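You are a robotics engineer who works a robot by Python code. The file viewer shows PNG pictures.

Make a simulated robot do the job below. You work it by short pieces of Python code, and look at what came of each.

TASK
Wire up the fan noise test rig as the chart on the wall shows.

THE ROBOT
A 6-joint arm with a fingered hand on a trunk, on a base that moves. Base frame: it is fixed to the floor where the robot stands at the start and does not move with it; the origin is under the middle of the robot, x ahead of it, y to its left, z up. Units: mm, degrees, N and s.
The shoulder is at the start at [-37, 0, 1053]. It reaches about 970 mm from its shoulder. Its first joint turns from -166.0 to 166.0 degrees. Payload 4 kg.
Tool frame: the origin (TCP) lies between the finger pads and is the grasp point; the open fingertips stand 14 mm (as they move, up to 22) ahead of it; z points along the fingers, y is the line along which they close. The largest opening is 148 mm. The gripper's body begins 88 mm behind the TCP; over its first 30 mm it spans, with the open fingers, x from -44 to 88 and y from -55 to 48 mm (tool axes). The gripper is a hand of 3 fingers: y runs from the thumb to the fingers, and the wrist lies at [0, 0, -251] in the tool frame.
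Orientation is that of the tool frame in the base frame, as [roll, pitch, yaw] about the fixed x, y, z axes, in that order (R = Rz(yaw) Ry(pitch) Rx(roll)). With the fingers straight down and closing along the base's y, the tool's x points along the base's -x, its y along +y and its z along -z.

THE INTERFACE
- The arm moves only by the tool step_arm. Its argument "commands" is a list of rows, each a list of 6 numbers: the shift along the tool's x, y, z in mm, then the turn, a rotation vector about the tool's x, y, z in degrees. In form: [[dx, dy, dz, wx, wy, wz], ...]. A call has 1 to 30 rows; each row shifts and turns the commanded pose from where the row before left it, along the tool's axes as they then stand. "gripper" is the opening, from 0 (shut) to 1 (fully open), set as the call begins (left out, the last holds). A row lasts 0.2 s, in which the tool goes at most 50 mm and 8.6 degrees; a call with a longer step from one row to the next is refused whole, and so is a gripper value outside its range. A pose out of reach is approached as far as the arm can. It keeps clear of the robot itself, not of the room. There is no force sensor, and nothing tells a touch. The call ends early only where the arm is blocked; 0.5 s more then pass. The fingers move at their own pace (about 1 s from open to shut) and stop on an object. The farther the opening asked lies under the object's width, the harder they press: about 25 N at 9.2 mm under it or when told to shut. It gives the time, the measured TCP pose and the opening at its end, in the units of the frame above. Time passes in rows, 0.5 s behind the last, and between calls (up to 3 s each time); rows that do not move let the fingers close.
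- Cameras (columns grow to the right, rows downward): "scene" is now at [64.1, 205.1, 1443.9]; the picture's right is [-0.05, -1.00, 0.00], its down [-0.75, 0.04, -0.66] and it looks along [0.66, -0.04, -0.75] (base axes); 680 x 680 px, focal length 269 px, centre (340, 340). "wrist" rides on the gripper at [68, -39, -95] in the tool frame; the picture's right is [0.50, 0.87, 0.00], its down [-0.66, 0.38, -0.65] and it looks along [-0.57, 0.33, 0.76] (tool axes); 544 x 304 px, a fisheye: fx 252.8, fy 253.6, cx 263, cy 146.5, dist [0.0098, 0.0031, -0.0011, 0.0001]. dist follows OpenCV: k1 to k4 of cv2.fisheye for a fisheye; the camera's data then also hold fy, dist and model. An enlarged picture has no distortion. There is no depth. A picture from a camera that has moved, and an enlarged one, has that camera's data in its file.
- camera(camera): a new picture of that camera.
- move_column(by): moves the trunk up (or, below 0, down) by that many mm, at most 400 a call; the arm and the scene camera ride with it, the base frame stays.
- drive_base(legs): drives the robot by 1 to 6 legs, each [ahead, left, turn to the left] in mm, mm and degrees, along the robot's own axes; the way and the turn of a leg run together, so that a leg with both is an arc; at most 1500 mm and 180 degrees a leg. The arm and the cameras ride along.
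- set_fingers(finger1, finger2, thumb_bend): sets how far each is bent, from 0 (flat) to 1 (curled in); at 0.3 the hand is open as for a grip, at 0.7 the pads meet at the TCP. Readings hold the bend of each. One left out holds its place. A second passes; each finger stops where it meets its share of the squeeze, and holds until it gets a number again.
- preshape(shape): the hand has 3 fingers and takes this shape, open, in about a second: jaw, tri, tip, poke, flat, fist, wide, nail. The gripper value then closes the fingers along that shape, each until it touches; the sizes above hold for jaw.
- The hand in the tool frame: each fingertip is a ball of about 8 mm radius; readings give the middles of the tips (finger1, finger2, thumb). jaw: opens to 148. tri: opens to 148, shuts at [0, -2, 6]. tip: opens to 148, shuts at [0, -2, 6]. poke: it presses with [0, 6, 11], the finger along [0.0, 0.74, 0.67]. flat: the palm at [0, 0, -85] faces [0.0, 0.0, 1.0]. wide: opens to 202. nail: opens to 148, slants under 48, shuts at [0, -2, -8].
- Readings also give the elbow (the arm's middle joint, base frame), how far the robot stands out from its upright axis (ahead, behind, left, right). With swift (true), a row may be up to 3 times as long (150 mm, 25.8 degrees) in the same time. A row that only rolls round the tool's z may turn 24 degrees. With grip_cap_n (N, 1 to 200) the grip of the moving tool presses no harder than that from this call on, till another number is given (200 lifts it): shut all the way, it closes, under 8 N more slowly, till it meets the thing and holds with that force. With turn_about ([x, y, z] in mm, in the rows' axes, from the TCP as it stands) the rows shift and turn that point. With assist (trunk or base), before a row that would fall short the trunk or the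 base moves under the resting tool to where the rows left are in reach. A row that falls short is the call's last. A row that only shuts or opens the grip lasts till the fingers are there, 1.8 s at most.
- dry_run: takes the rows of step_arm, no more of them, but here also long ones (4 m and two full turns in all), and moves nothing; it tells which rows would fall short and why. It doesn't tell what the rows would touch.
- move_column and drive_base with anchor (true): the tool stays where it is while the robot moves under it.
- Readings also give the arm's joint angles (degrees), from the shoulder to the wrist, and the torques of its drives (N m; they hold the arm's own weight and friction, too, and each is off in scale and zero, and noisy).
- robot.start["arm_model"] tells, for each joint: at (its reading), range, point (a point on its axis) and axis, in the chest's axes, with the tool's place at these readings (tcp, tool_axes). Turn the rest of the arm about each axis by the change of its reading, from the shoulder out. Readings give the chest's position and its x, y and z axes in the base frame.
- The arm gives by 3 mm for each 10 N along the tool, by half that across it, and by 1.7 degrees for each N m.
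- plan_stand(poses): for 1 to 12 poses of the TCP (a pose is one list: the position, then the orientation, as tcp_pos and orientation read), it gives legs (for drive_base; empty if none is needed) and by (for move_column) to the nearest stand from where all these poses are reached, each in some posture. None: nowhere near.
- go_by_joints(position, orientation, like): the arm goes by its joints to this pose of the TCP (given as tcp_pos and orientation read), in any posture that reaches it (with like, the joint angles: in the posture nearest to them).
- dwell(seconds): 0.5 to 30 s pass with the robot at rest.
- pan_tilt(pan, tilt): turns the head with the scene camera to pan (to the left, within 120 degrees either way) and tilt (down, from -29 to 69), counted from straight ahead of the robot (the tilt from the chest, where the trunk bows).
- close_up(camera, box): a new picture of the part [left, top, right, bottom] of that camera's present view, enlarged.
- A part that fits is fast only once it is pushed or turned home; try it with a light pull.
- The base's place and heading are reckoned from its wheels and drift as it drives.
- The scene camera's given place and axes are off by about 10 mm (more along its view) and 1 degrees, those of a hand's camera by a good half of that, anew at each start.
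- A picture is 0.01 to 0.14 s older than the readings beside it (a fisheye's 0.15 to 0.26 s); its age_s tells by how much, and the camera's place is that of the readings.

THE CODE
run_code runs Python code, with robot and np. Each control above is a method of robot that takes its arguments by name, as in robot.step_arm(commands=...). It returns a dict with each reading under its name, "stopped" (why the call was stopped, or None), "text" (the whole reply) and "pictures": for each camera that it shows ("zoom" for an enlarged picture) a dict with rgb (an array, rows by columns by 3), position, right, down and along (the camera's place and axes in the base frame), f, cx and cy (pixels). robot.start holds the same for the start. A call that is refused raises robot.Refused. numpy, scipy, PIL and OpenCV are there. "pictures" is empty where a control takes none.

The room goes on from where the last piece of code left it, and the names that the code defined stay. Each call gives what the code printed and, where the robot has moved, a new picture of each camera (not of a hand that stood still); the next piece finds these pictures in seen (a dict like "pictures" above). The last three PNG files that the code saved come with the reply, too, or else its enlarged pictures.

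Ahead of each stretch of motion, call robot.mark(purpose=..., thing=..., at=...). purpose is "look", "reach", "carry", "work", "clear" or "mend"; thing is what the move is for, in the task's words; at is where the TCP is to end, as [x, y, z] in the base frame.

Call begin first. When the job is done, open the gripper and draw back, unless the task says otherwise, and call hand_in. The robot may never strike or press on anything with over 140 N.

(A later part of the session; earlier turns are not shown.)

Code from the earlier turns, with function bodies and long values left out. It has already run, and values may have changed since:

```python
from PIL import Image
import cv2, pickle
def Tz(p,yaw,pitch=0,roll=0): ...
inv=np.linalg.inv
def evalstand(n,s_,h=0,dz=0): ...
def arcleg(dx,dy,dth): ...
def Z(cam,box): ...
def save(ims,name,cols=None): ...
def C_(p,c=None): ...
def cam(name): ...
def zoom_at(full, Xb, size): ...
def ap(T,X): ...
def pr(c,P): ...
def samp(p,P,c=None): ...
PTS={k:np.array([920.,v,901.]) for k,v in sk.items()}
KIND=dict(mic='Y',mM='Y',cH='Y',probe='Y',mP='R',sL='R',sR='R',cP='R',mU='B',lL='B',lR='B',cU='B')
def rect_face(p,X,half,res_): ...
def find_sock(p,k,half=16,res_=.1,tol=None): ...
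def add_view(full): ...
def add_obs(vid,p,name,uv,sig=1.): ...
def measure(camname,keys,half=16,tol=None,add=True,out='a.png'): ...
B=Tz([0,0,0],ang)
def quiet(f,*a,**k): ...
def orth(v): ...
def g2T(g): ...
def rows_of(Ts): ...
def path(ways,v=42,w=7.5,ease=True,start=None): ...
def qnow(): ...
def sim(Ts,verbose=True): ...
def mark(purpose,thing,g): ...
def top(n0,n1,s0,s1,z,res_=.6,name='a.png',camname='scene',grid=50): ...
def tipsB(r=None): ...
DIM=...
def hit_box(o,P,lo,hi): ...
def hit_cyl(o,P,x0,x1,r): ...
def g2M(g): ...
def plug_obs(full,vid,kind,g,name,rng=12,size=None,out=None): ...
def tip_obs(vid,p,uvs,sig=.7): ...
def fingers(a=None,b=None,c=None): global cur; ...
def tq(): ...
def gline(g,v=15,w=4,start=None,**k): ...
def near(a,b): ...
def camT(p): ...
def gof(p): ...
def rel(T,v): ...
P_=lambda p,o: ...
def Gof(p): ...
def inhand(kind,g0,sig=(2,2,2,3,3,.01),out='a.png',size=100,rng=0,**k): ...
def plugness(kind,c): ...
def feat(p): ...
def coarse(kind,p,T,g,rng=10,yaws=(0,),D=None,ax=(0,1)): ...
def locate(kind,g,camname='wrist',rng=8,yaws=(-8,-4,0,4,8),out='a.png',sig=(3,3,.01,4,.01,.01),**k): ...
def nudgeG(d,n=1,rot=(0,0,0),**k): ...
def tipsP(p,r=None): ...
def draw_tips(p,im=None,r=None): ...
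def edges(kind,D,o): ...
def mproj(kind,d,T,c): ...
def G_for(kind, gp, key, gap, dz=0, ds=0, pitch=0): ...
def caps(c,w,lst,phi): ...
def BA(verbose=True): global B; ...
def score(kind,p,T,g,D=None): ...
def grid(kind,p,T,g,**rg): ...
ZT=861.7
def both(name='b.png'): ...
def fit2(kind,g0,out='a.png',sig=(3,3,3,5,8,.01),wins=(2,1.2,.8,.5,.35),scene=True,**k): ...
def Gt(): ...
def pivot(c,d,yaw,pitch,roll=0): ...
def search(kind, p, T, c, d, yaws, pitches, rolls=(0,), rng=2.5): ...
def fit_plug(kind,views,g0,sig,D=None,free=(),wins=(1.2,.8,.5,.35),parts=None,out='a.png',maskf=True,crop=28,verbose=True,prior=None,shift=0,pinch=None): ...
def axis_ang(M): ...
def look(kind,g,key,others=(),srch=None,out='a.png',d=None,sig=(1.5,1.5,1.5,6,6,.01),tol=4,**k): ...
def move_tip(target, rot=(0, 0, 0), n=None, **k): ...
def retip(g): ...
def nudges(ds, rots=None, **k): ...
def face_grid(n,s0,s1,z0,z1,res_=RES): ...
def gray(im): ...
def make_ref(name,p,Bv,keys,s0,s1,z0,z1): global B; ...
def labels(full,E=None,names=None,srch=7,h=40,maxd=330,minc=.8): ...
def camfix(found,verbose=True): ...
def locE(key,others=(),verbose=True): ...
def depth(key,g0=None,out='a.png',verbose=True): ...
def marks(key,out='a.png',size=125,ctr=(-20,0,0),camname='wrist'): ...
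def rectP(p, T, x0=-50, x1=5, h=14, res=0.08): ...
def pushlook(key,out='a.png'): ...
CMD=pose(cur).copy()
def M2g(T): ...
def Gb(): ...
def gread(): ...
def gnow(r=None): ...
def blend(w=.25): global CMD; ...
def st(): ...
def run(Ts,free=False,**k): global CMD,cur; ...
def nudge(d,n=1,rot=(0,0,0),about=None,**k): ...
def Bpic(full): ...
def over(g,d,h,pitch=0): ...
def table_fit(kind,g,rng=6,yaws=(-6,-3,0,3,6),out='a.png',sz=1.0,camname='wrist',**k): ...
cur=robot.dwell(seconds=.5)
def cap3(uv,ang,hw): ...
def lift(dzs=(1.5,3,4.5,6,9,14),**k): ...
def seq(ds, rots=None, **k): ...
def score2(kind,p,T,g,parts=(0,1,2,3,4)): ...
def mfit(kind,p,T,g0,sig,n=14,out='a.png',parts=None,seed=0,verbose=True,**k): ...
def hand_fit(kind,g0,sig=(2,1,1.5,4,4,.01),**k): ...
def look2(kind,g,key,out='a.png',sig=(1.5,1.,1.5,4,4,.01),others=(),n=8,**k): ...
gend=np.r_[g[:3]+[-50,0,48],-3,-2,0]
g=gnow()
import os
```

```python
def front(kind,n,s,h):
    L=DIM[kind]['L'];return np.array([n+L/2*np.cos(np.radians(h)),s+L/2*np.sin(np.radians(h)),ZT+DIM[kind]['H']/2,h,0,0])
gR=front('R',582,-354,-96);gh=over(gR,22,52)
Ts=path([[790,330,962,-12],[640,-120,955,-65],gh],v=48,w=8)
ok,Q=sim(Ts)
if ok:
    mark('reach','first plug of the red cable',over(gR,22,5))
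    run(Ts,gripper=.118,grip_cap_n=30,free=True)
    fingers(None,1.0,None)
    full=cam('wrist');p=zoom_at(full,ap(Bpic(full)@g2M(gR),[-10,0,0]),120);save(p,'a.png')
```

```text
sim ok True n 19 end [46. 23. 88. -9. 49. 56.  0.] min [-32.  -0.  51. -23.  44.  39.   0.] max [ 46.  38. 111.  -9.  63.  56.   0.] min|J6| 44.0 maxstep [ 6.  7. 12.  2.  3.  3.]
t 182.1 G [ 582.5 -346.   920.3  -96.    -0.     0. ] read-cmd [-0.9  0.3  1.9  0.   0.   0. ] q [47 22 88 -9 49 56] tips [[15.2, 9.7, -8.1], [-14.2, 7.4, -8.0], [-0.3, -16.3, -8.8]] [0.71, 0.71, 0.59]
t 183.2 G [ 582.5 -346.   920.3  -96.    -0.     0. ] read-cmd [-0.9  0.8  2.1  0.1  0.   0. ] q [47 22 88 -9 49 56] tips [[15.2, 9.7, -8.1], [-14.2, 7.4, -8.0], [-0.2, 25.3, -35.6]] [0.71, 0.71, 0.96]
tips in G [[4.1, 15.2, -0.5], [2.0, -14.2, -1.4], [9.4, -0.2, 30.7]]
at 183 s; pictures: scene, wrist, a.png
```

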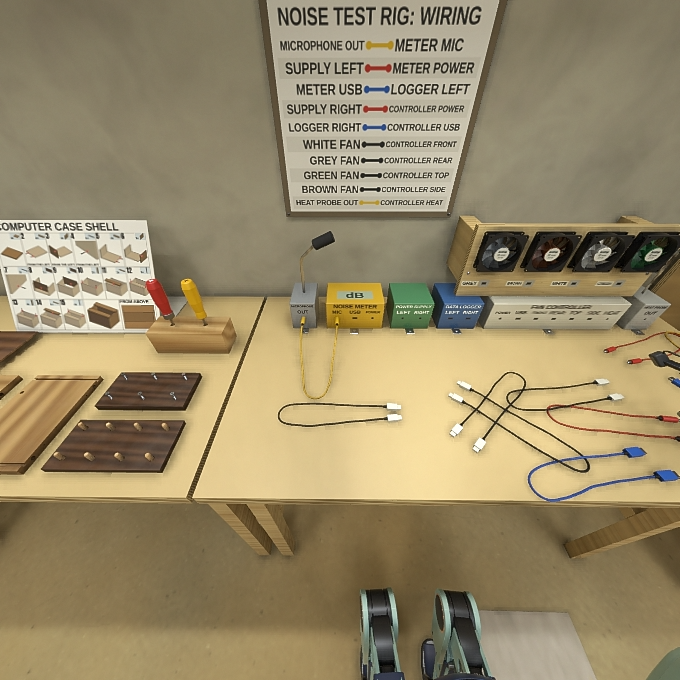

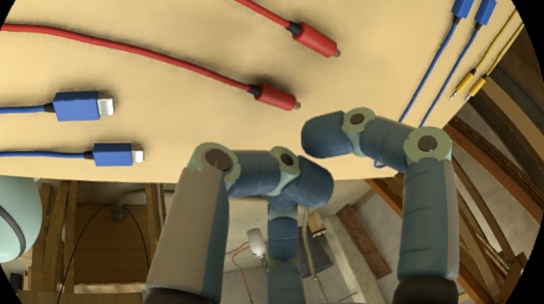

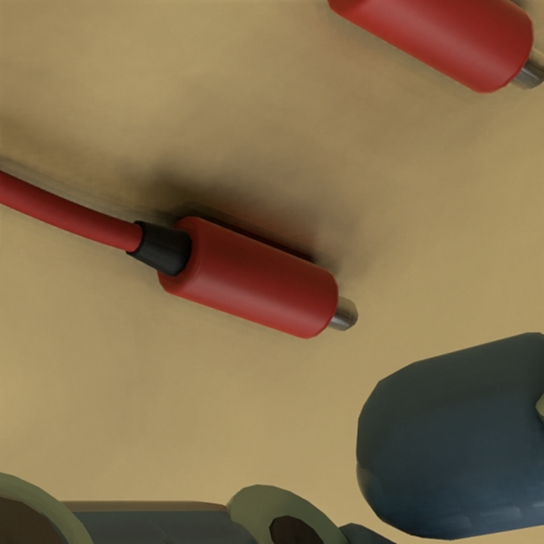

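```python
blend(.4);st()
T=Bpic(full)
def dims_fit(kind,g,p,T,free=('L','W'),n=3,zf=None,rng=6,out='a.png',D=None):
    D=dict(D or DIM[kind]);g=coarse(kind,p,T,g,rng,(-6,-3,0,3,6),D=D)
    for i in range(n):
        g[2]=ZT+(D['W'] if kind in'YR' else D['H'])/2 if zf is None else zf
        g,D,ims=fit_plug(kind,[(p,T)],g,(3,3,.01,4,.01,.01),D=D,free=free,wins=(1.5,1,.6,.4,.3) if i==0 else (.6,.4,.3),parts=(0,1,2,3,4),out=out,verbose=i==n-1)
        if kind in'YR':D['H']=D['W'];D['Hp']=D['Wp']
    return g,D,ims[0]
fr=('L','W','Lp','Wp','r1','r2')
p=zoom_at(full,ap(T@g2M(gR),[-10,0,0]),91);g1,D1,i1=dims_fit('R',gR,p,T,fr)
ga=front('R',628,-360,-96);p2=zoom_at(full,ap(T@g2M(ga),[-10,0,0]),91);g2,D2,i2=dims_fit('R',ga,p2,T,fr)
fr=('L','W','H','Lp','Wp','Hp')
gb=front('B',555,-235,-85);p3=zoom_at(full,ap(T@g2M(gb),[-10,0,0]),91);g3,D3,i3=dims_fit('B',gb,p3,T,fr)
gb=front('B',513,-257,-86);p4=zoom_at(full,ap(T@g2M(gb),[-10,0,0]),91);g4,D4,i4=dims_fit('B',gb,p4,T,fr)
save([i1,i2,i3,i4],'a.png',cols=2)
```

```text
t 183.2 G [ 582.2 -345.6  921.1  -95.9    0.     0. ] read-cmd [-0.5  0.5  1.2  0.1  0.   0. ] q [47 22 88 -9 49 56] tips [[15.2, 9.7, -8.1], [-14.2, 7.4, -8.0], [-0.2, 25.3, -35.6]] [0.71, 0.71, 0.96]
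R g [ 579.77 -368.51  867.59  -98.77    0.      0.  ] sd [0.04 0.07 0.01 0.11 0.01 0.01] n 90 med 0.49 {'L': 27.16, 'W': 11.77, 'Lp': 9.44, 'Wp': 3.7, 'r1': 3.48, 'r2': 2.61} 
R g [ 625.55 -372.85  867.55  -97.18    0.      0.  ] sd [0.03 0.07 0.01 0.09 0.01 0.01] n 88 med 0.41 {'L': 27.19, 'W': 11.71, 'Lp': 9.25, 'Wp': 4.24, 'r1': 3.57, 'r2': 2.51} 
B g [ 559.78 -247.74  867.13  -81.02    0.      0.  ] sd [0.11 0.17 0.01 0.21 0.01 0.01] n 62 med 0.31 {'L': 27.14, 'W': 16.13, 'H': 10.48, 'Lp': 7.67, 'Wp': 13.33, 'Hp': 3.83} 
B g [ 517.16 -269.85  865.98  -84.46    0.      0.  ] sd [0.18 0.15 0.01 0.49 0.01 0.01] n 38 med 0.27 {'L': 27.09, 'W': 17.66, 'H': 8.57, 'Lp': 9.31, 'Wp': 16.78, 'Hp': 2.0}
at 183 s; pictures: a.png
```

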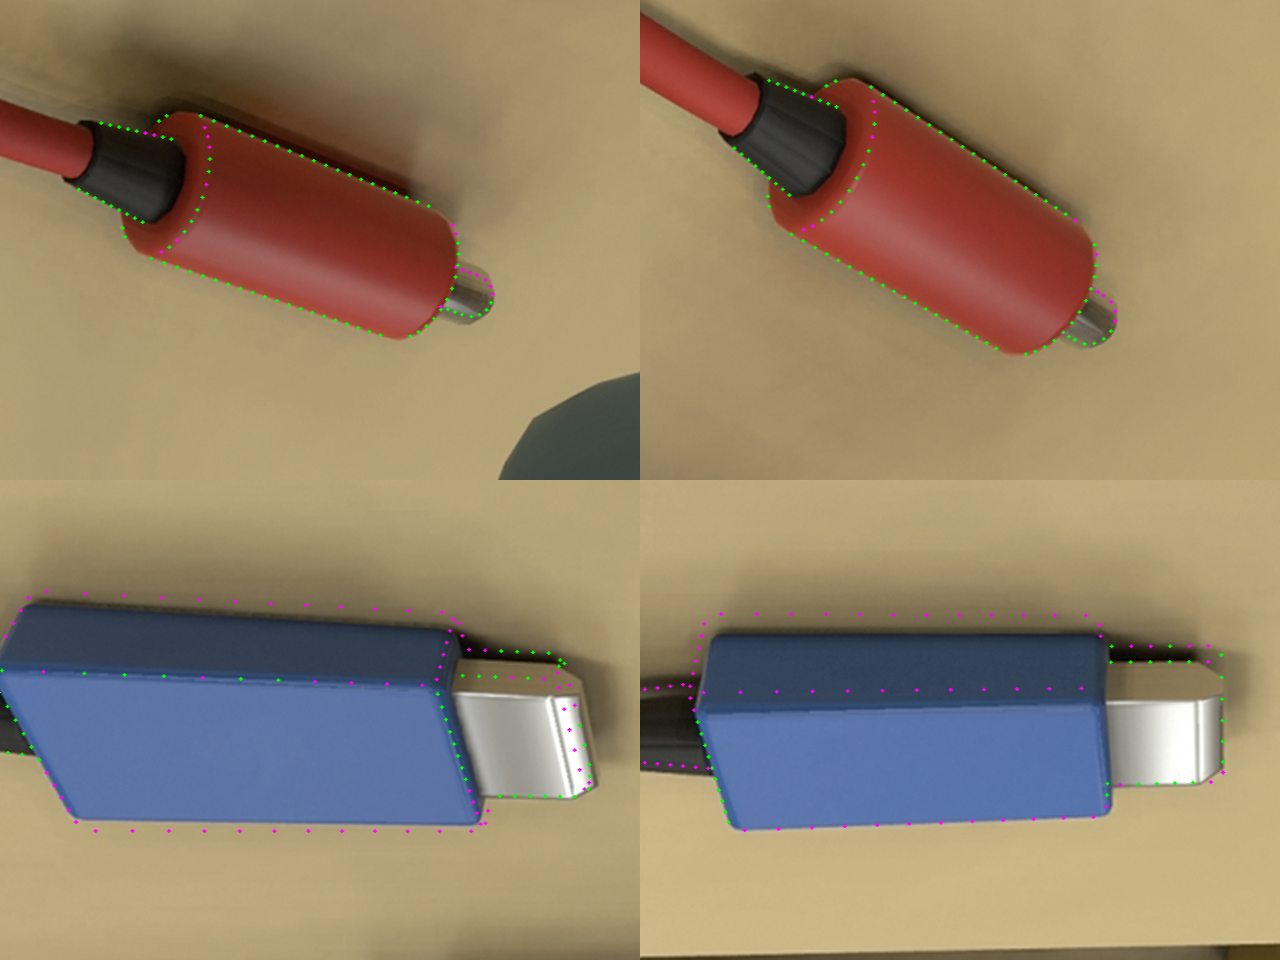

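```python
DIM['R'].update(L=28.,W=12.1,H=12.1,Lp=9.6,Wp=5.5,Hp=5.5,r1=3.6,r2=2.62,c=1.5)
DIM['B'].update(L=28.,W=16.,H=8.,Lp=9.5,Wp=12.,Hp=4.5,r1=3.5,r2=2.55,c=1.)
g1=mfit('R',p,T,[577.5,-370,864,-98.8,0,0],(2,2,2,2,.01,.01),n=4,parts=(0,2,4))
def descend(kind,g,d,h,**k):
    gline(over(g,d,h),v=k.pop('v',16),**k);tq()
    return hand_fit(kind,[d,0,-h,0,0,0],sig=(1.5,1.5,1.5,1.5,.01,.01),n=6,parts=(0,2,4) if kind in'YR' else None)
gi=descend('R',g1,22,9.5)
```

```text
R g [ 577.6  -371.33  864.33  -98.76    0.      0.  ] score 7.7 sd [0.17 0.22 0.26 0.11 0.02 0.02]
t 184.4 G [ 581.  -349.6  873.8  -98.8    0.     0. ] read-cmd [-0.1  0.4 -0.4 -0.1  0.   0. ] q [ 46  26  90 -11  44  61] tips [[15.2, 9.7, -8.1], [-14.2, 7.4, -8.0], [-0.3, 27.5, -41.1]] [0.71, 0.71, 1.0]
tq [  2.39 -19.44  -6.51  -0.2   -0.24   0.06]
R g [21.96 -0.22 -9.91 -0.11  0.    0.  ] score 5.64 sd [0.3  0.29 0.27 0.18 0.02 0.02]
at 184 s; pictures: scene, wrist, a.png
```

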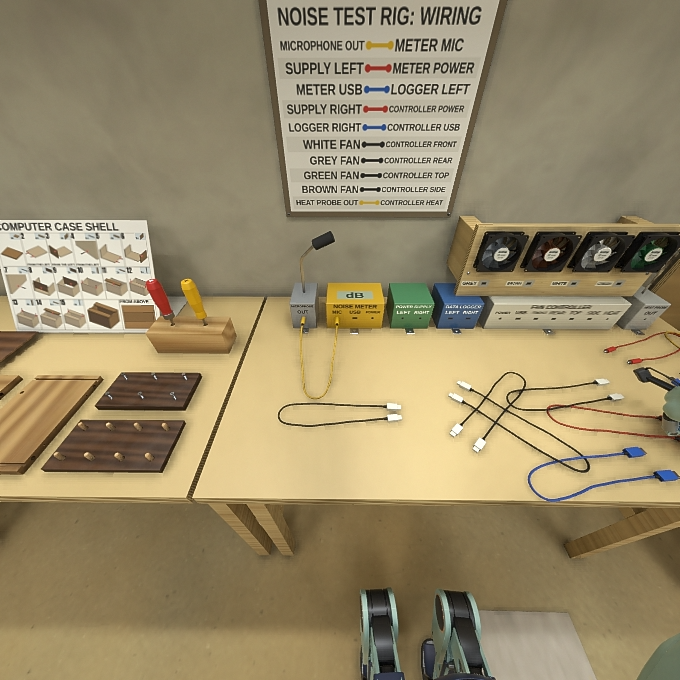

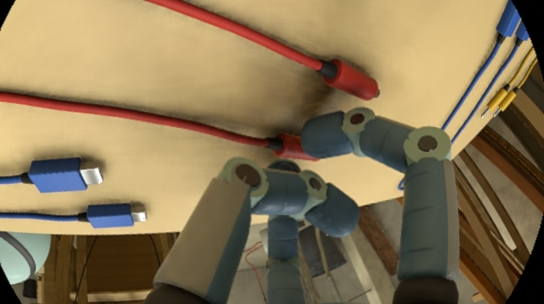

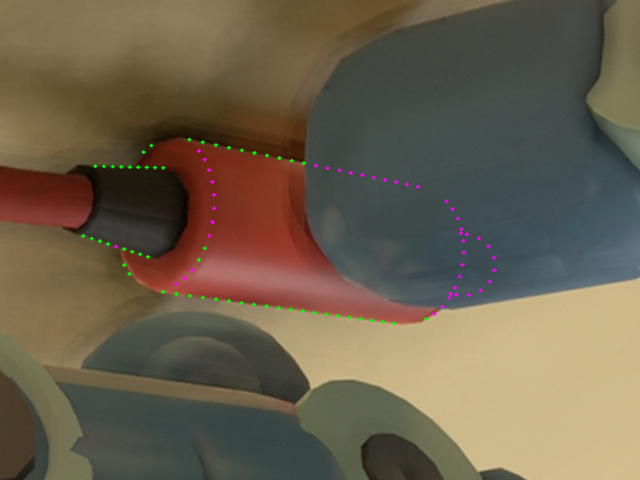

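```python
nudgeG([0,-.2,-3]);tq()
gi=hand_fit('R',[22,0,-7,0,0,0],sig=(1.5,1.5,1.5,1.5,.01,.01),n=6,parts=(0,2,4))
tw=Z('wrist',[255,80,375,200]);save((255*(tw['rgb']/255.)**.7).astype('u1'),'b.png')
```

```text
t 185.1 G [ 580.8 -349.6  870.8  -98.8    0.     0. ] read-cmd [ 0.7 -0.1 -0.1 -0.1  0.   0. ] q [ 46  26  90 -11  44  62] tips [[15.2, 9.7, -8.1], [-14.2, 7.4, -8.0], [-0.7, 27.5, -38.1]] [0.71, 0.71, 1.0]
tq [  2.61 -19.51  -6.83  -0.16  -0.22   0.03]
R g [22.5  -0.1  -4.75 -0.25  0.    0.  ] score 5.94 sd [0.26 0.21 0.18 0.18 0.02 0.02]
at 185 s; pictures: scene, wrist, a.png, b.png
```

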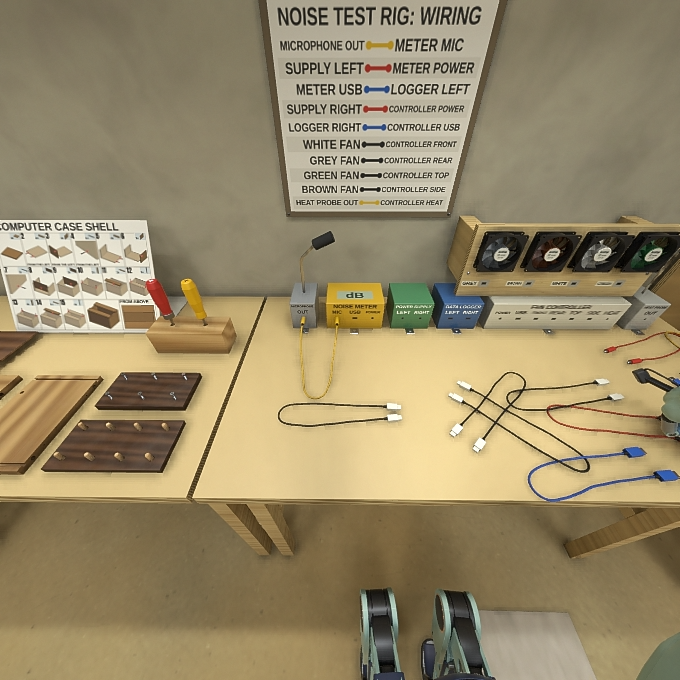

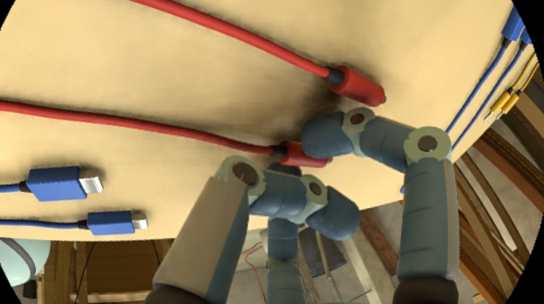

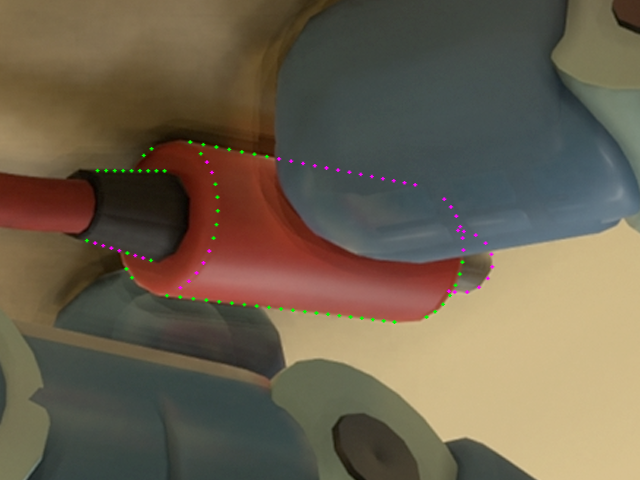

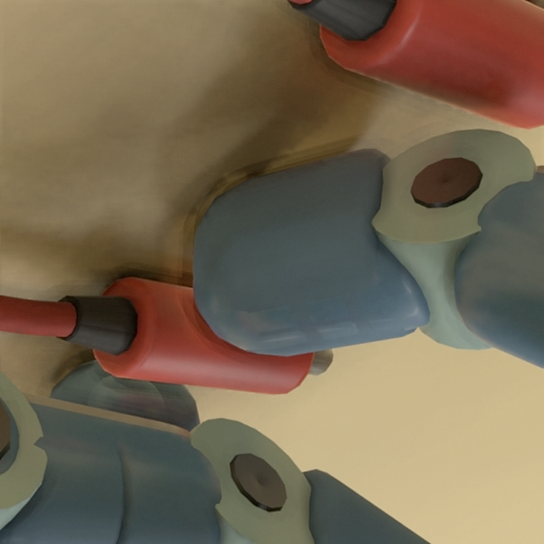

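```python
_run0=run
def run(Ts,free=False,settle=True,**k):
    Ts=list(Ts)
    if settle and max(np.abs(rows_of(Ts[-2:])[0]))>1.2:Ts.append(Ts[-1])
    return _run0(Ts,free=free,**k)
fingers(.97,None,.97);tq()
mark('carry','first plug of the red cable',gnow()+[0,0,12,0,0,0])
lift((2,5,9,12))
gi=hand_fit('R',[19,0,-4,0,0,0],sig=(2,1.5,2.5,4,5,.01),parts=(0,2,4))
```

```text
t 186.0 G [ 580.8 -349.6  870.8  -98.8    0.     0. ] read-cmd [ 0.8 -0.1 -0.1 -0.1  0.   0. ] q [ 46  26  90 -11  44  62] tips [[10.8, 2.4, -10.2], [-11.3, 2.8, -9.7], [-0.4, 28.7, -39.2]] [0.74, 0.74, 1.0]
tips in G [[-3.5, 10.8, -1.0], [-2.9, -11.3, -1.4], [11.3, -0.4, 35.2]]
tq [  2.48 -19.28  -6.96  -0.19  -0.17   0.07]
t 187.3 G [ 580.8 -349.6  882.8  -98.8   -0.     0. ] read-cmd [ 0.5  0.6 -1.2  0.   0.  -0. ] q [ 46  26  89 -11  45  61] tips [[10.8, 2.4, -10.2], [-11.3, 2.8, -9.7], [-0.4, 29.0, -39.3]] [0.74, 0.74, 1.0]
tq [  2.75 -18.61  -7.19  -0.16  -0.1    0.06]
[[-3.5, 10.8, -1.0], [-2.9, -11.3, -1.4], [11.6, -0.4, 35.4]]
R g [16.53 -0.46 -2.53 -0.69 -2.48  0.  ] score 6.84 sd [0.34 0.25 0.2  0.27 0.3  0.02]
at 187 s; pictures: scene, wrist, a.png
```

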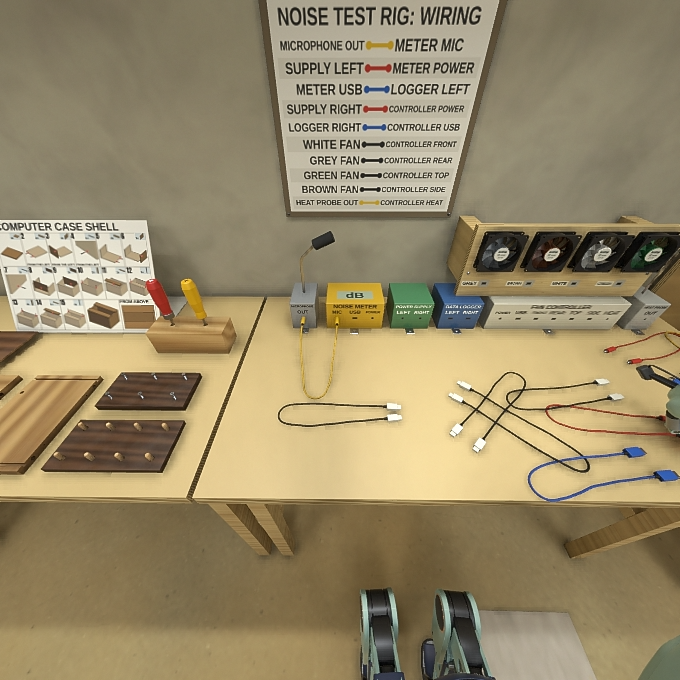

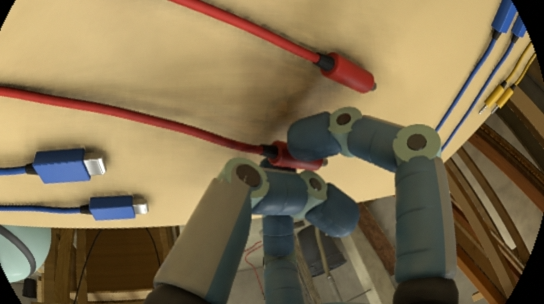

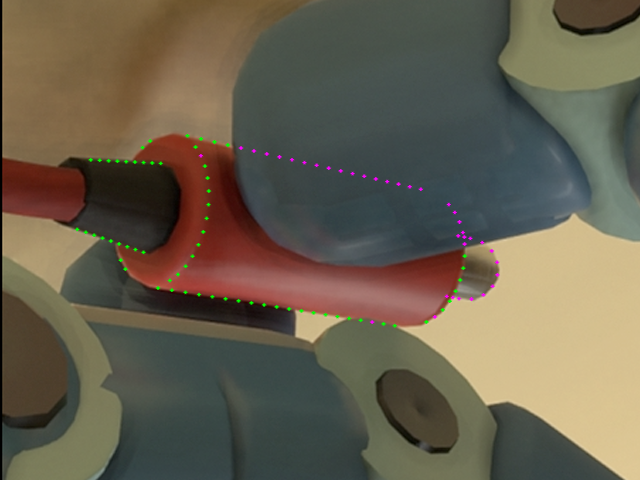

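```python
def pre(kind,gi,key,gap,off=(1.5,-1.5,0),dp=None):
    # hand pose (commanded frame) that holds the plug square, its tip 'gap' before the socket
    g=np.array(gi,float);P=Tz(PTS[key]+[-gap-DIM[kind]['Lp'],0,0]-np.array(off),0)
    Gm=P@inv(g2M(g));return M2g(Gm)
gt=pre('R',gi,'sL',16);print(gt)
Ts=path([[583,-335,925,-88],[610,-160,975,-45],[720,50,965,-8],[820,140,920,gt[3],gt[4]],gt],v=44,w=8)
ok,Q=sim(Ts)
if ok:
    mark('carry','first plug of the red cable to SUPPLY LEFT',gt)
    run(Ts,free=True);tq()
    gi=look2('R',gi,'sL',sig=(1.5,1.2,1.5,6,6,.01),n=12,parts=(0,2,4),others=('sR',))
```

```text
[876.44 149.81 904.09   0.69   2.48   0.03]
sim ok True n 18 end [-4. 29. 73. -2. 49.  3.  0.] min [ -4.  -4.  73. -11.  39.  -2.   0.] max [ 47.  29. 114.   6.  49.  61.   0.] min|J6| 39.0 maxstep [ 5.  7. 10.  3.  3. 10.]
t 191.5 G [876.5 149.7 903.8   0.6   2.5  -0. ] read-cmd [ 0.3 -0.4 -0.8 -0.2  0.1 -0.1] q [-3 29 73 -2 49  4] tips [[10.8, 2.4, -10.2], [-11.3, 3.7, -9.9], [-0.4, 29.0, -39.3]] [0.74, 0.74, 1.0]
tq [  0.11 -21.82  -7.3    0.1   -0.34   0.01]
camfix ['sL'] + 36 [ 2.44 -0.93 -1.62 -0.04  0.1  -0.19] sd [0.2  0.13 0.35] res [0.3 1.4] out 0
R g [16.66 -0.04 -2.21  0.76 -3.35  0.  ] score 6.92 sd [0.32 0.23 0.19 0.27 0.3  0.02]
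tip-socket [-16.79  -1.19  -1.7 ] plug ypr [ 0.9 -0.8 -0.2] G [-41.4  -1.3   1.1] vis-cmd [ 2.  -2.9 -1.9] pinch in plug [-19.3   0.1   2.4]
at 191 s; pictures: scene, wrist, a.png
```

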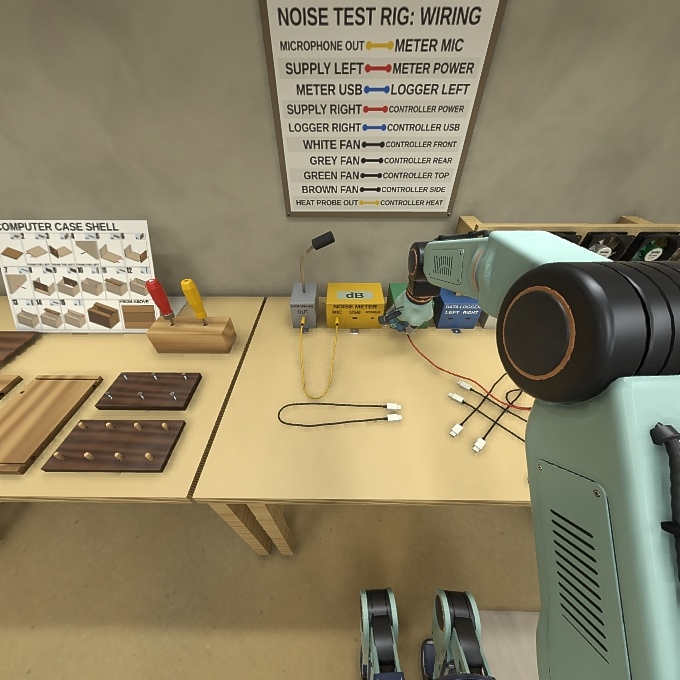

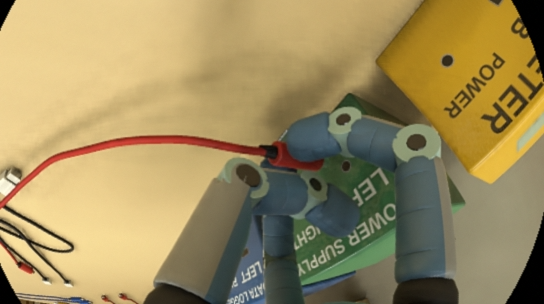

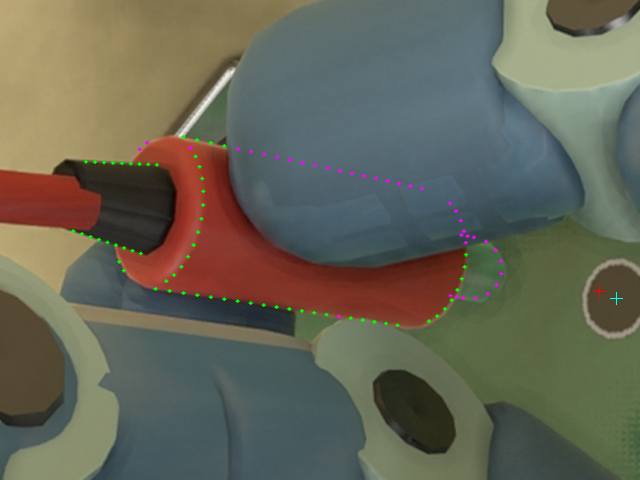

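```python
mark('work','red plug into SUPPLY LEFT',gnow()+[32,1,2,0,-18,0])
move_tip([-4.5,0,0],rot=(0,-1,-.9),n=2)
gi=look2('R',gi,'sL',sig=(.7,.6,.6,1.5,1.5,.01),n=3,parts=(0,2,4))
```

```text
move [12.24  1.58  1.27]
t 192.4 G [888.8 151.3 905.1  -0.3   1.5  -0. ] read-cmd [ 1.4 -0.9 -1.7 -0.3 -0.2 -0.1] q [-4 30 71 -3 49  5] tips [[10.8, 2.4, -10.2], [-11.3, 3.7, -9.9], [-0.4, 29.0, -39.3]] [0.74, 0.74, 1.0]
camfix [] + 22 [ 2.09  0.36  0.43 -0.03 -0.03 -0.24] sd [0.23 0.17 0.37] res [0.3 1.2] out 0
R g [16.78  0.18 -1.87  1.43 -4.12  0.  ] score 6.83 sd [0.29 0.21 0.17 0.28 0.3  0.02]
tip-socket [-4.19  0.78  1.51] plug ypr [ 0.7 -2.9 -0.2] G [-29.    0.7   3.3] vis-cmd [ 2.1 -2.5 -0.9] pinch in plug [-19.5   0.1   2.3]
at 192 s; pictures: scene, wrist, a.png
```

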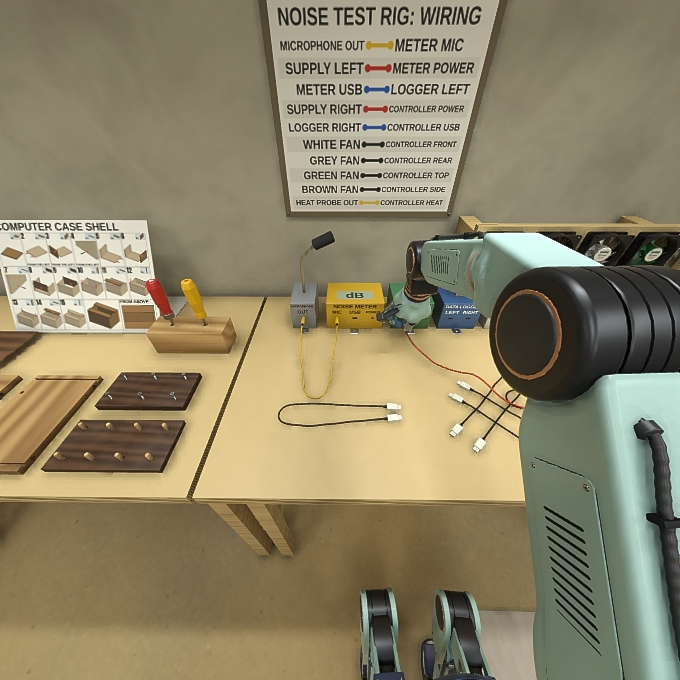

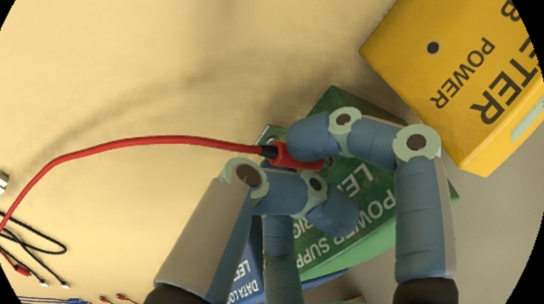

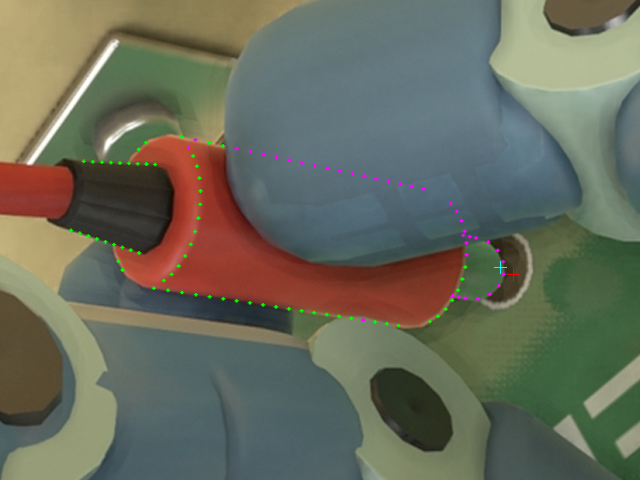

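```python
seq([[1.5,-.6,-1.2],[2,0,0],[2,0,.2],[2,0,.4]]);tq()
gi=look2('R',gi,'sL',sig=(1.2,.6,.6,2,2,.01),n=4,parts=(0,2,4))
```

```text
t 193.7 G [896.3 150.7 904.5  -0.3   1.5  -0. ] read-cmd [ 0.3  0.1 -0.5 -0.3 -0.2 -0.1] q [-4 31 68 -3 50  5] tips [[11.0, 2.2, -9.6], [-11.9, 1.8, -10.8], [-0.4, 29.0, -39.3]] [0.74, 0.74, 1.0]
tq [ -0.72 -22.73  -9.13   0.02  -0.92   0.08]
camfix [] + 16 [ 2.34 -1.2  -0.28  0.01 -0.05 -0.2 ] sd [0.25 0.2  0.37] res [0.2 0.9] out 0
R g [16.02 -0.85 -3.02 -1.07 -0.21  0.  ] score 6.26 sd [0.3  0.22 0.18 0.27 0.28 0.02]
tip-socket [ 1.54 -0.74 -0.61] plug ypr [-1.8  1.1 -0.2] G [-22.5   0.6   2.9] vis-cmd [ 1.2 -2.  -0.8] pinch in plug [-19.8   0.    1.9]
at 195 s; pictures: scene, wrist, a.png
```

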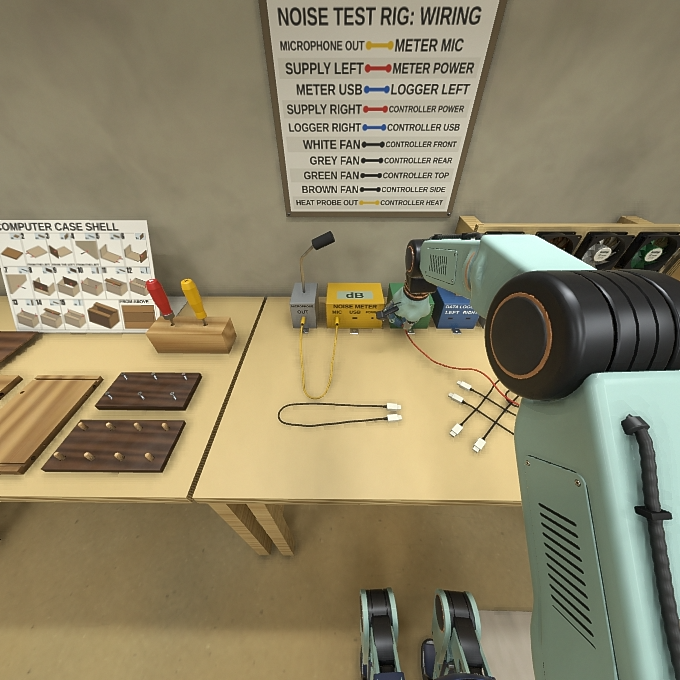

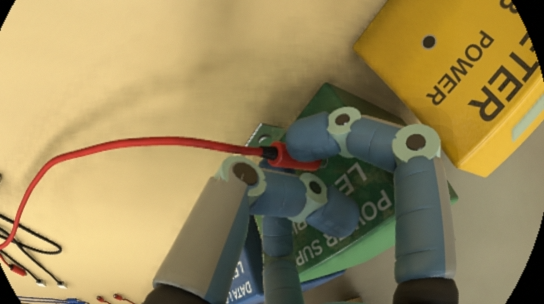

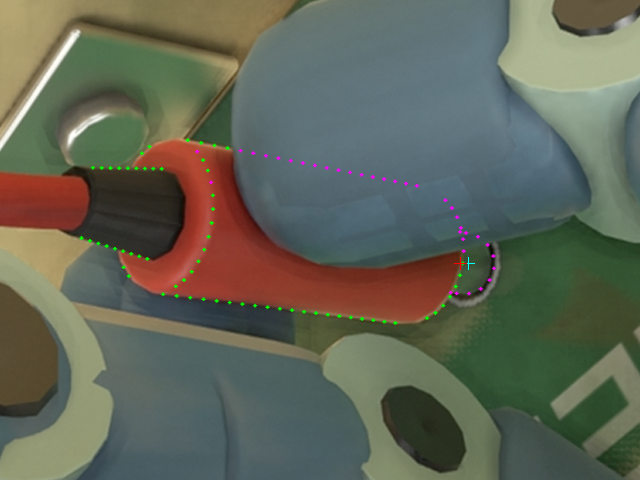

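```python
def drive_home(total,lean=-20,lat=(0,0),n=7):
    tp=ap(inv(Gt()),np.array(cur['fingertips']))[:2].mean(0)+[-2,0,-1.5]
    nudge([total,*lat],n=n,rot=(0,lean,0),about=tp);tq()
drive_home(15,-20,(-.5,0))
depth('sL')
```

```text
t 198.6 G [910.1 150.2 906.4  -0.3 -18.5   0.1] read-cmd [-2.  -0.7 -1.2  0.1 -0.  -0.2] q [ -4  25  88 -10  18  12] tips [[10.6, -2.0, -12.2], [-11.3, -0.6, -11.0], [-0.4, 29.0, -39.3]] [0.75, 0.75, 1.0]
tq [  0.03 -23.27 -12.44  -0.06  -2.62   0.04]
gap -0.63 g [ 0.63 -0.75 -0.27  0.93 -1.23  0.  ] score 5.8 G [-10.1   -0.53   3.34] tips [[-17.6, 10.1, 0.0], [-16.0, -11.8, 0.1]] nlab 16
at 199 s; pictures: scene, wrist, a.png
```

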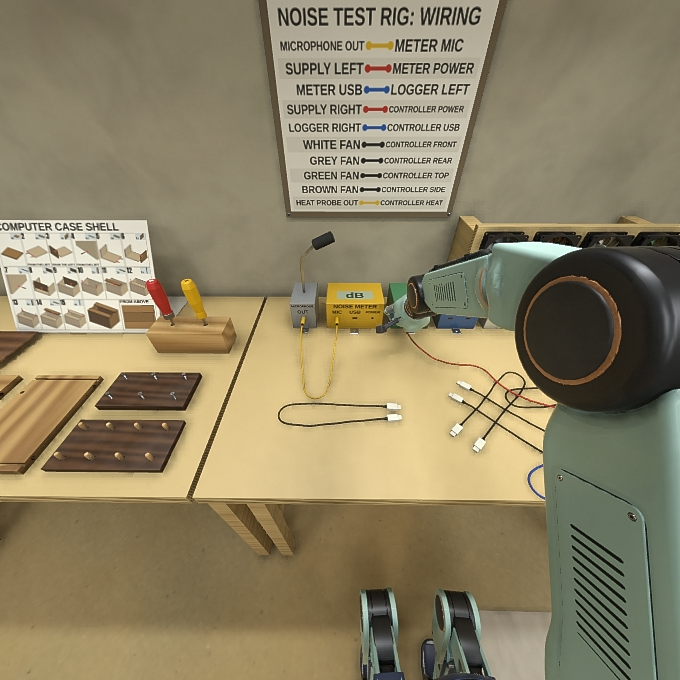

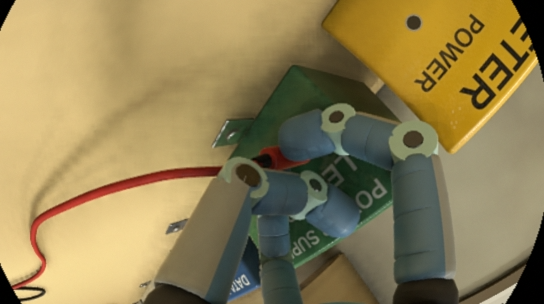

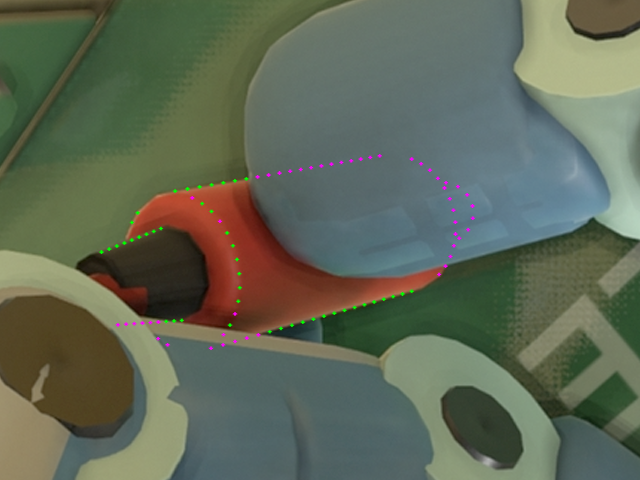

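```python
def release(thing,opening,gend=None,back=7):
    g=gnow();gend=np.r_[g[:3]+[-52,0,48],0,0,0] if gend is None else np.array(gend,float)
    mark('clear',thing,gend)
    nudge([-back,0,0],settle=False);g=gnow()
    run([CMD,g2T(g+[-6,0,18,0,2,0])]+path([gend],start=g+[-6,0,18,0,2,0],v=26,w=8,ease=False)[1:],gripper=opening,free=True)
release('red plug in SUPPLY LEFT',.125)
depth('sL',out='b.png')
def wtop(n0,n1,s0,s1,z,res_=.5,name='a.png',camname='wrist',tile=130):
    full=cam(camname);T=Bpic(full) if camname=='wrist' else B;ss=np.arange(s1,s0,-res_)-res_/2;nn=np.arange(n1,n0,-res_)-res_/2;Sg,Ng=np.meshgrid(ss,nn)
    P=ap(T,np.stack([Ng,Sg,np.full_like(Sg,z)],-1));out=np.zeros(P.shape,'u1');best=np.full(Sg.shape,1e9)
    for i in np.linspace(0,len(nn)-1,int((n1-n0)/70)+2).astype(int):
        for j in np.linspace(0,len(ss)-1,int((s1-s0)/70)+2).astype(int):
            if best[i,j]<200:continue
            p=zoom_at(full,P[i,j],tile)
            if p is None:continue
            c=C_(p);u=pr(c,P);H_,W_=p['rgb'].shape[:2];d=np.abs(u-[W_/2,H_/2]).max(-1);m=(d<W_/2-2)&(d<best)&((P-c['position'])@c['along']>1);out[m]=samp(p,P)[m];best[m]=d[m]
    for s_ in np.arange(np.ceil(s0/50)*50,s1,50):
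        x=int((s1-s_)/res_);cv2.line(out,(x,0),(x,10),(255,255,255),1);cv2.putText(out,str(int(s_)),(x+2,22),0,.4,(255,0,255),1)
    for n_ in np.arange(np.ceil(n0/50)*50,n1,50):
        y=int((n1-n_)/res_);cv2.line(out,(0,y),(10,y),(255,255,255),1);cv2.putText(out,str(int(n_)),(12,y+4),0,.4,(255,0,255),1)
    Image.fromarray(out).save(name);print('px->n=%g-%g*y, s=%g-%g*x'%(n1,res_,s1,res_))
wtop(520,860,-400,120,ZT+6,.6)
```

```text
t 199.2 G [903.1 150.2 906.4  -0.3 -18.5   0.1] read-cmd [ 1.9  0.4 -1.5  0.3  0.1 -0.2] q [ -4  24  89 -10  17  12] tips [[11.1, 0.7, -10.1], [-13.0, 0.8, -9.9], [-0.4, 27.7, -37.5]] [0.74, 0.74, 1.0]
t 200.5 G [857.8 149.9 954.5  -0.   -0.   -0. ] read-cmd [-0.7 -0.9  0.2 -0.1 -0.1 -0.1] q [-4 22 77 -3 49  5] tips [[14.9, 8.2, -7.6], [-16.4, 8.8, -8.4], [-0.2, -17.2, -7.7]] [0.7, 0.7, 0.58]
gap -0.7 g [ 0.7  -0.6  -1.01  0.3   1.18  0.  ] score 6.1 G [-60.06  -0.18  54.13] tips [[-57.1, 14.7, 52.6], [-57.0, -16.6, 53.6]] nlab 48
px->n=860-0.6*y, s=120-0.6*x
at 201 s; pictures: scene, wrist, b.png, a.png
```

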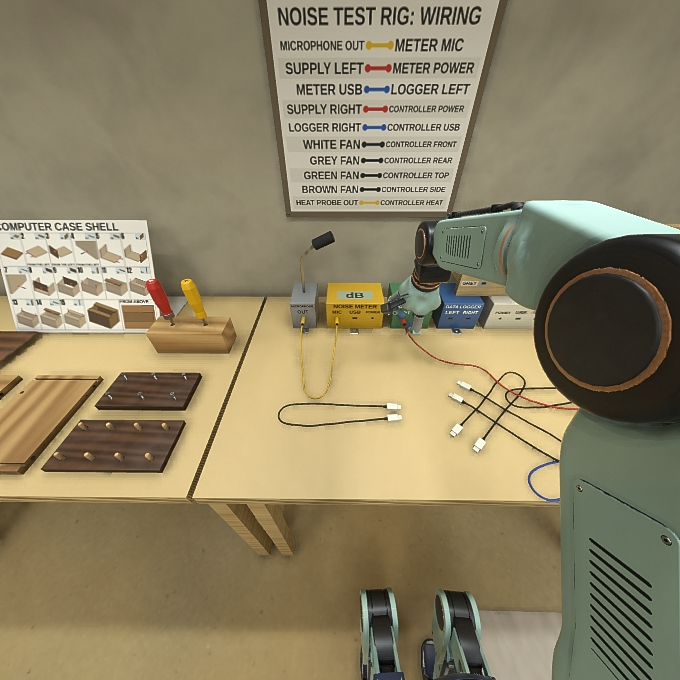

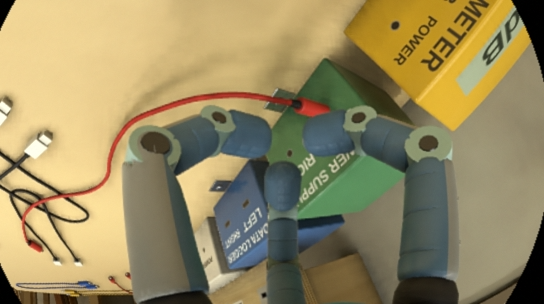

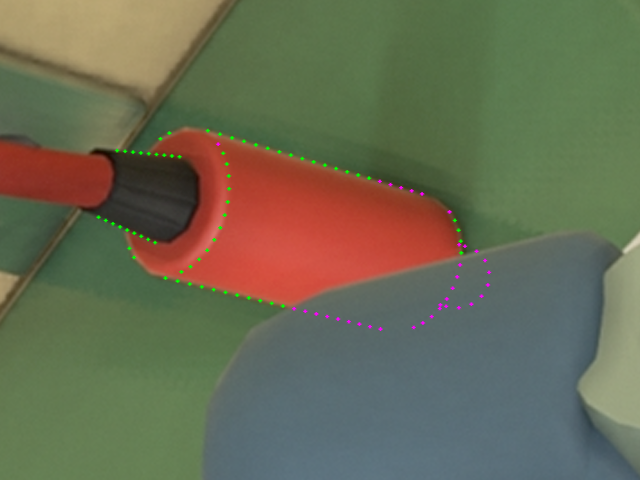

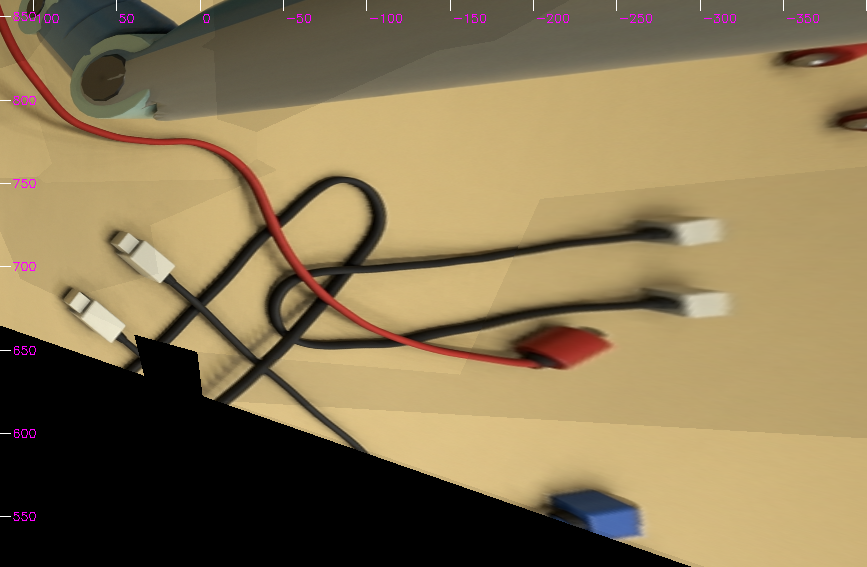

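```python
DIM['R'].update(L=27.7,W=12.,H=12.,Lp=9.5,r1=3.55,r2=2.6)
def goto_hover(kind,g,thing,opening,via=(),d=22,h=52,cap=30):
    gh=over(g,d,h);Ts=path([*via,gh],v=48,w=8);ok,Q=sim(Ts)
    if not ok:return False
    mark('reach',thing,over(g,d,5));run(Ts,gripper=opening,grip_cap_n=cap,free=True,settle=False);fingers(None,1.0,None);blend(.3);return True
def hover_fit(kind,g,rng=10,yaws=(-24,-16,-8,0,8,16,24),out='a.png'):
    full=cam('wrist');T=Bpic(full);p=zoom_at(full,ap(T@g2M(g),[-10,0,0]),100+2*rng);g1=coarse(kind,p,T,g,rng,yaws)
    p=zoom_at(full,ap(T@g2M(g1),[-10,0,0]),91);g1=mfit(kind,p,T,g1,(2,2,2,3,.01,.01),n=6,parts=(0,2,4) if kind in'YR' else None,out=out)
    print('table by vision',round(g1[2]-DIM[kind]['H']/2,1));return g1
gR=front('R',651,-217,-65)
if goto_hover('R',gR,'second plug of the red cable',.125,via=[[760,-40,950,-35]]):
    g1=hover_fit('R',gR);wtop(590,720,-290,-150,ZT+3,.25,'b.png')
```

```text
sim ok True n 10 end [ 33.  12. 102.  -7.  39.  38.   0.] min [-4. 10. 77. -7. 39.  5.  0.] max [ 33.  22. 102.  -3.  49.  38.   0.] min|J6| 39.0 maxstep [5. 3. 5. 1. 2. 5.]
t 203.0 G [ 647.3 -209.5  920.1  -65.     0.     0. ] read-cmd [-0.8  0.2  1.3  0.   0.   0. ] q [ 33  12 102  -7  39  38] tips [[14.9, 8.2, -7.6], [-14.7, 8.9, -8.2], [-0.2, -17.2, -7.7]] [0.7, 0.7, 0.58]
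t 204.1 G [ 647.3 -209.5  920.1  -65.     0.     0. ] read-cmd [-1.1  0.2  1.4  0.   0.  -0.1] q [ 33  12 102  -7  39  38] tips [[14.9, 8.2, -7.6], [-14.7, 8.9, -8.2], [0.1, 25.6, -37.0]] [0.7, 0.7, 0.99]
tips in G [[2.9, 14.9, -1.5], [3.3, -14.7, -0.7], [9.2, 0.1, 32.1]]
R g [ 660.01 -225.16  866.63  -63.61    0.      0.  ] score 7.54 sd [0.05 0.27 0.27 0.11 0.02 0.02]
table by vision 860.6
px->n=720-0.25*y, s=-150-0.25*x
at 204 s; pictures: scene, wrist, a.png, b.png
```

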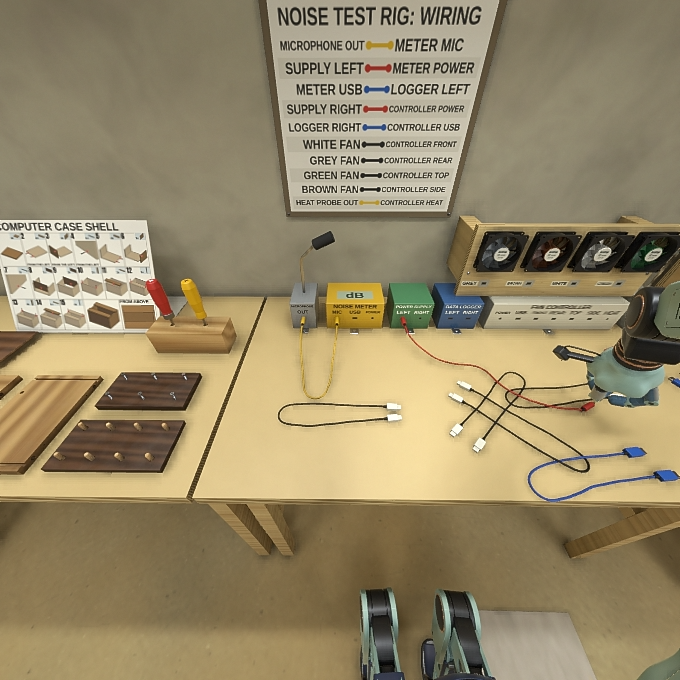

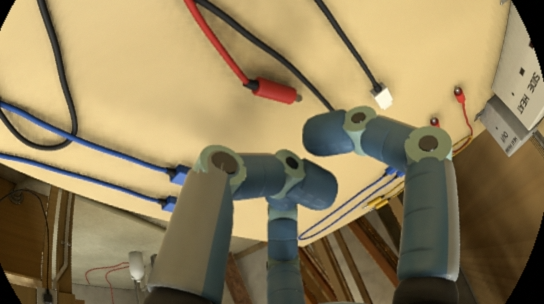

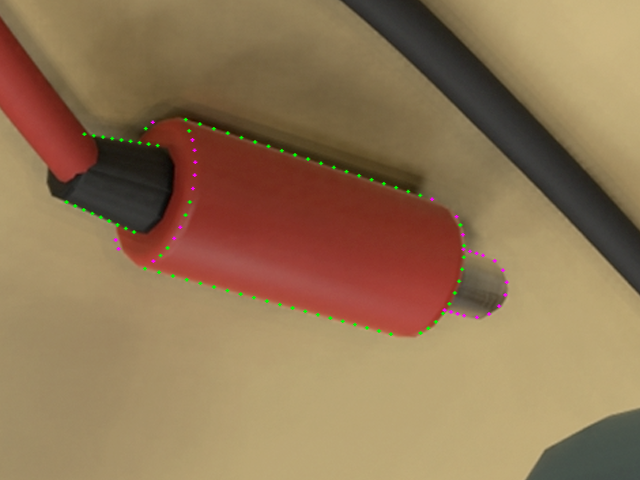

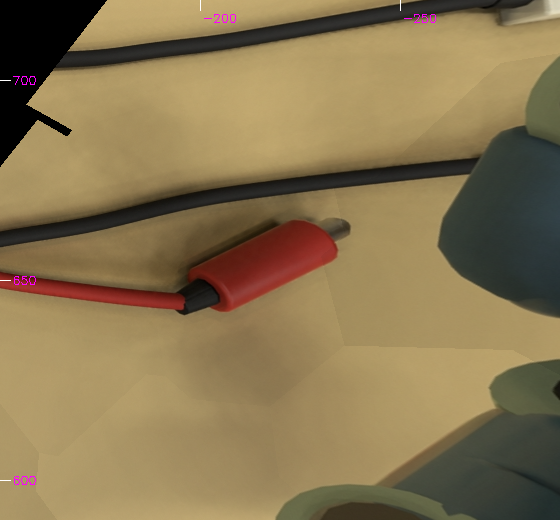

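```python
gi=descend('R',g1,24,5.6)
```

```text
t 205.8 G [ 649.3 -203.7  872.2  -63.6    0.     0. ] read-cmd [ 3.1  0.3 -1.2 -0.  -0.1  0.1] q [ 32  16 106  -8  32  40] tips [[14.9, 8.2, -7.6], [-14.7, 8.9, -8.2], [0.3, 27.5, -38.8]] [0.7, 0.7, 1.0]
tq [  1.86 -14.64  -4.75  -0.05   0.06   0.02]
R g [24.45 -2.03 -5.03 -0.14  0.    0.  ] score 6.21 sd [0.26 0.2  0.17 0.19 0.02 0.02]
at 206 s; pictures: scene, wrist, a.png
```

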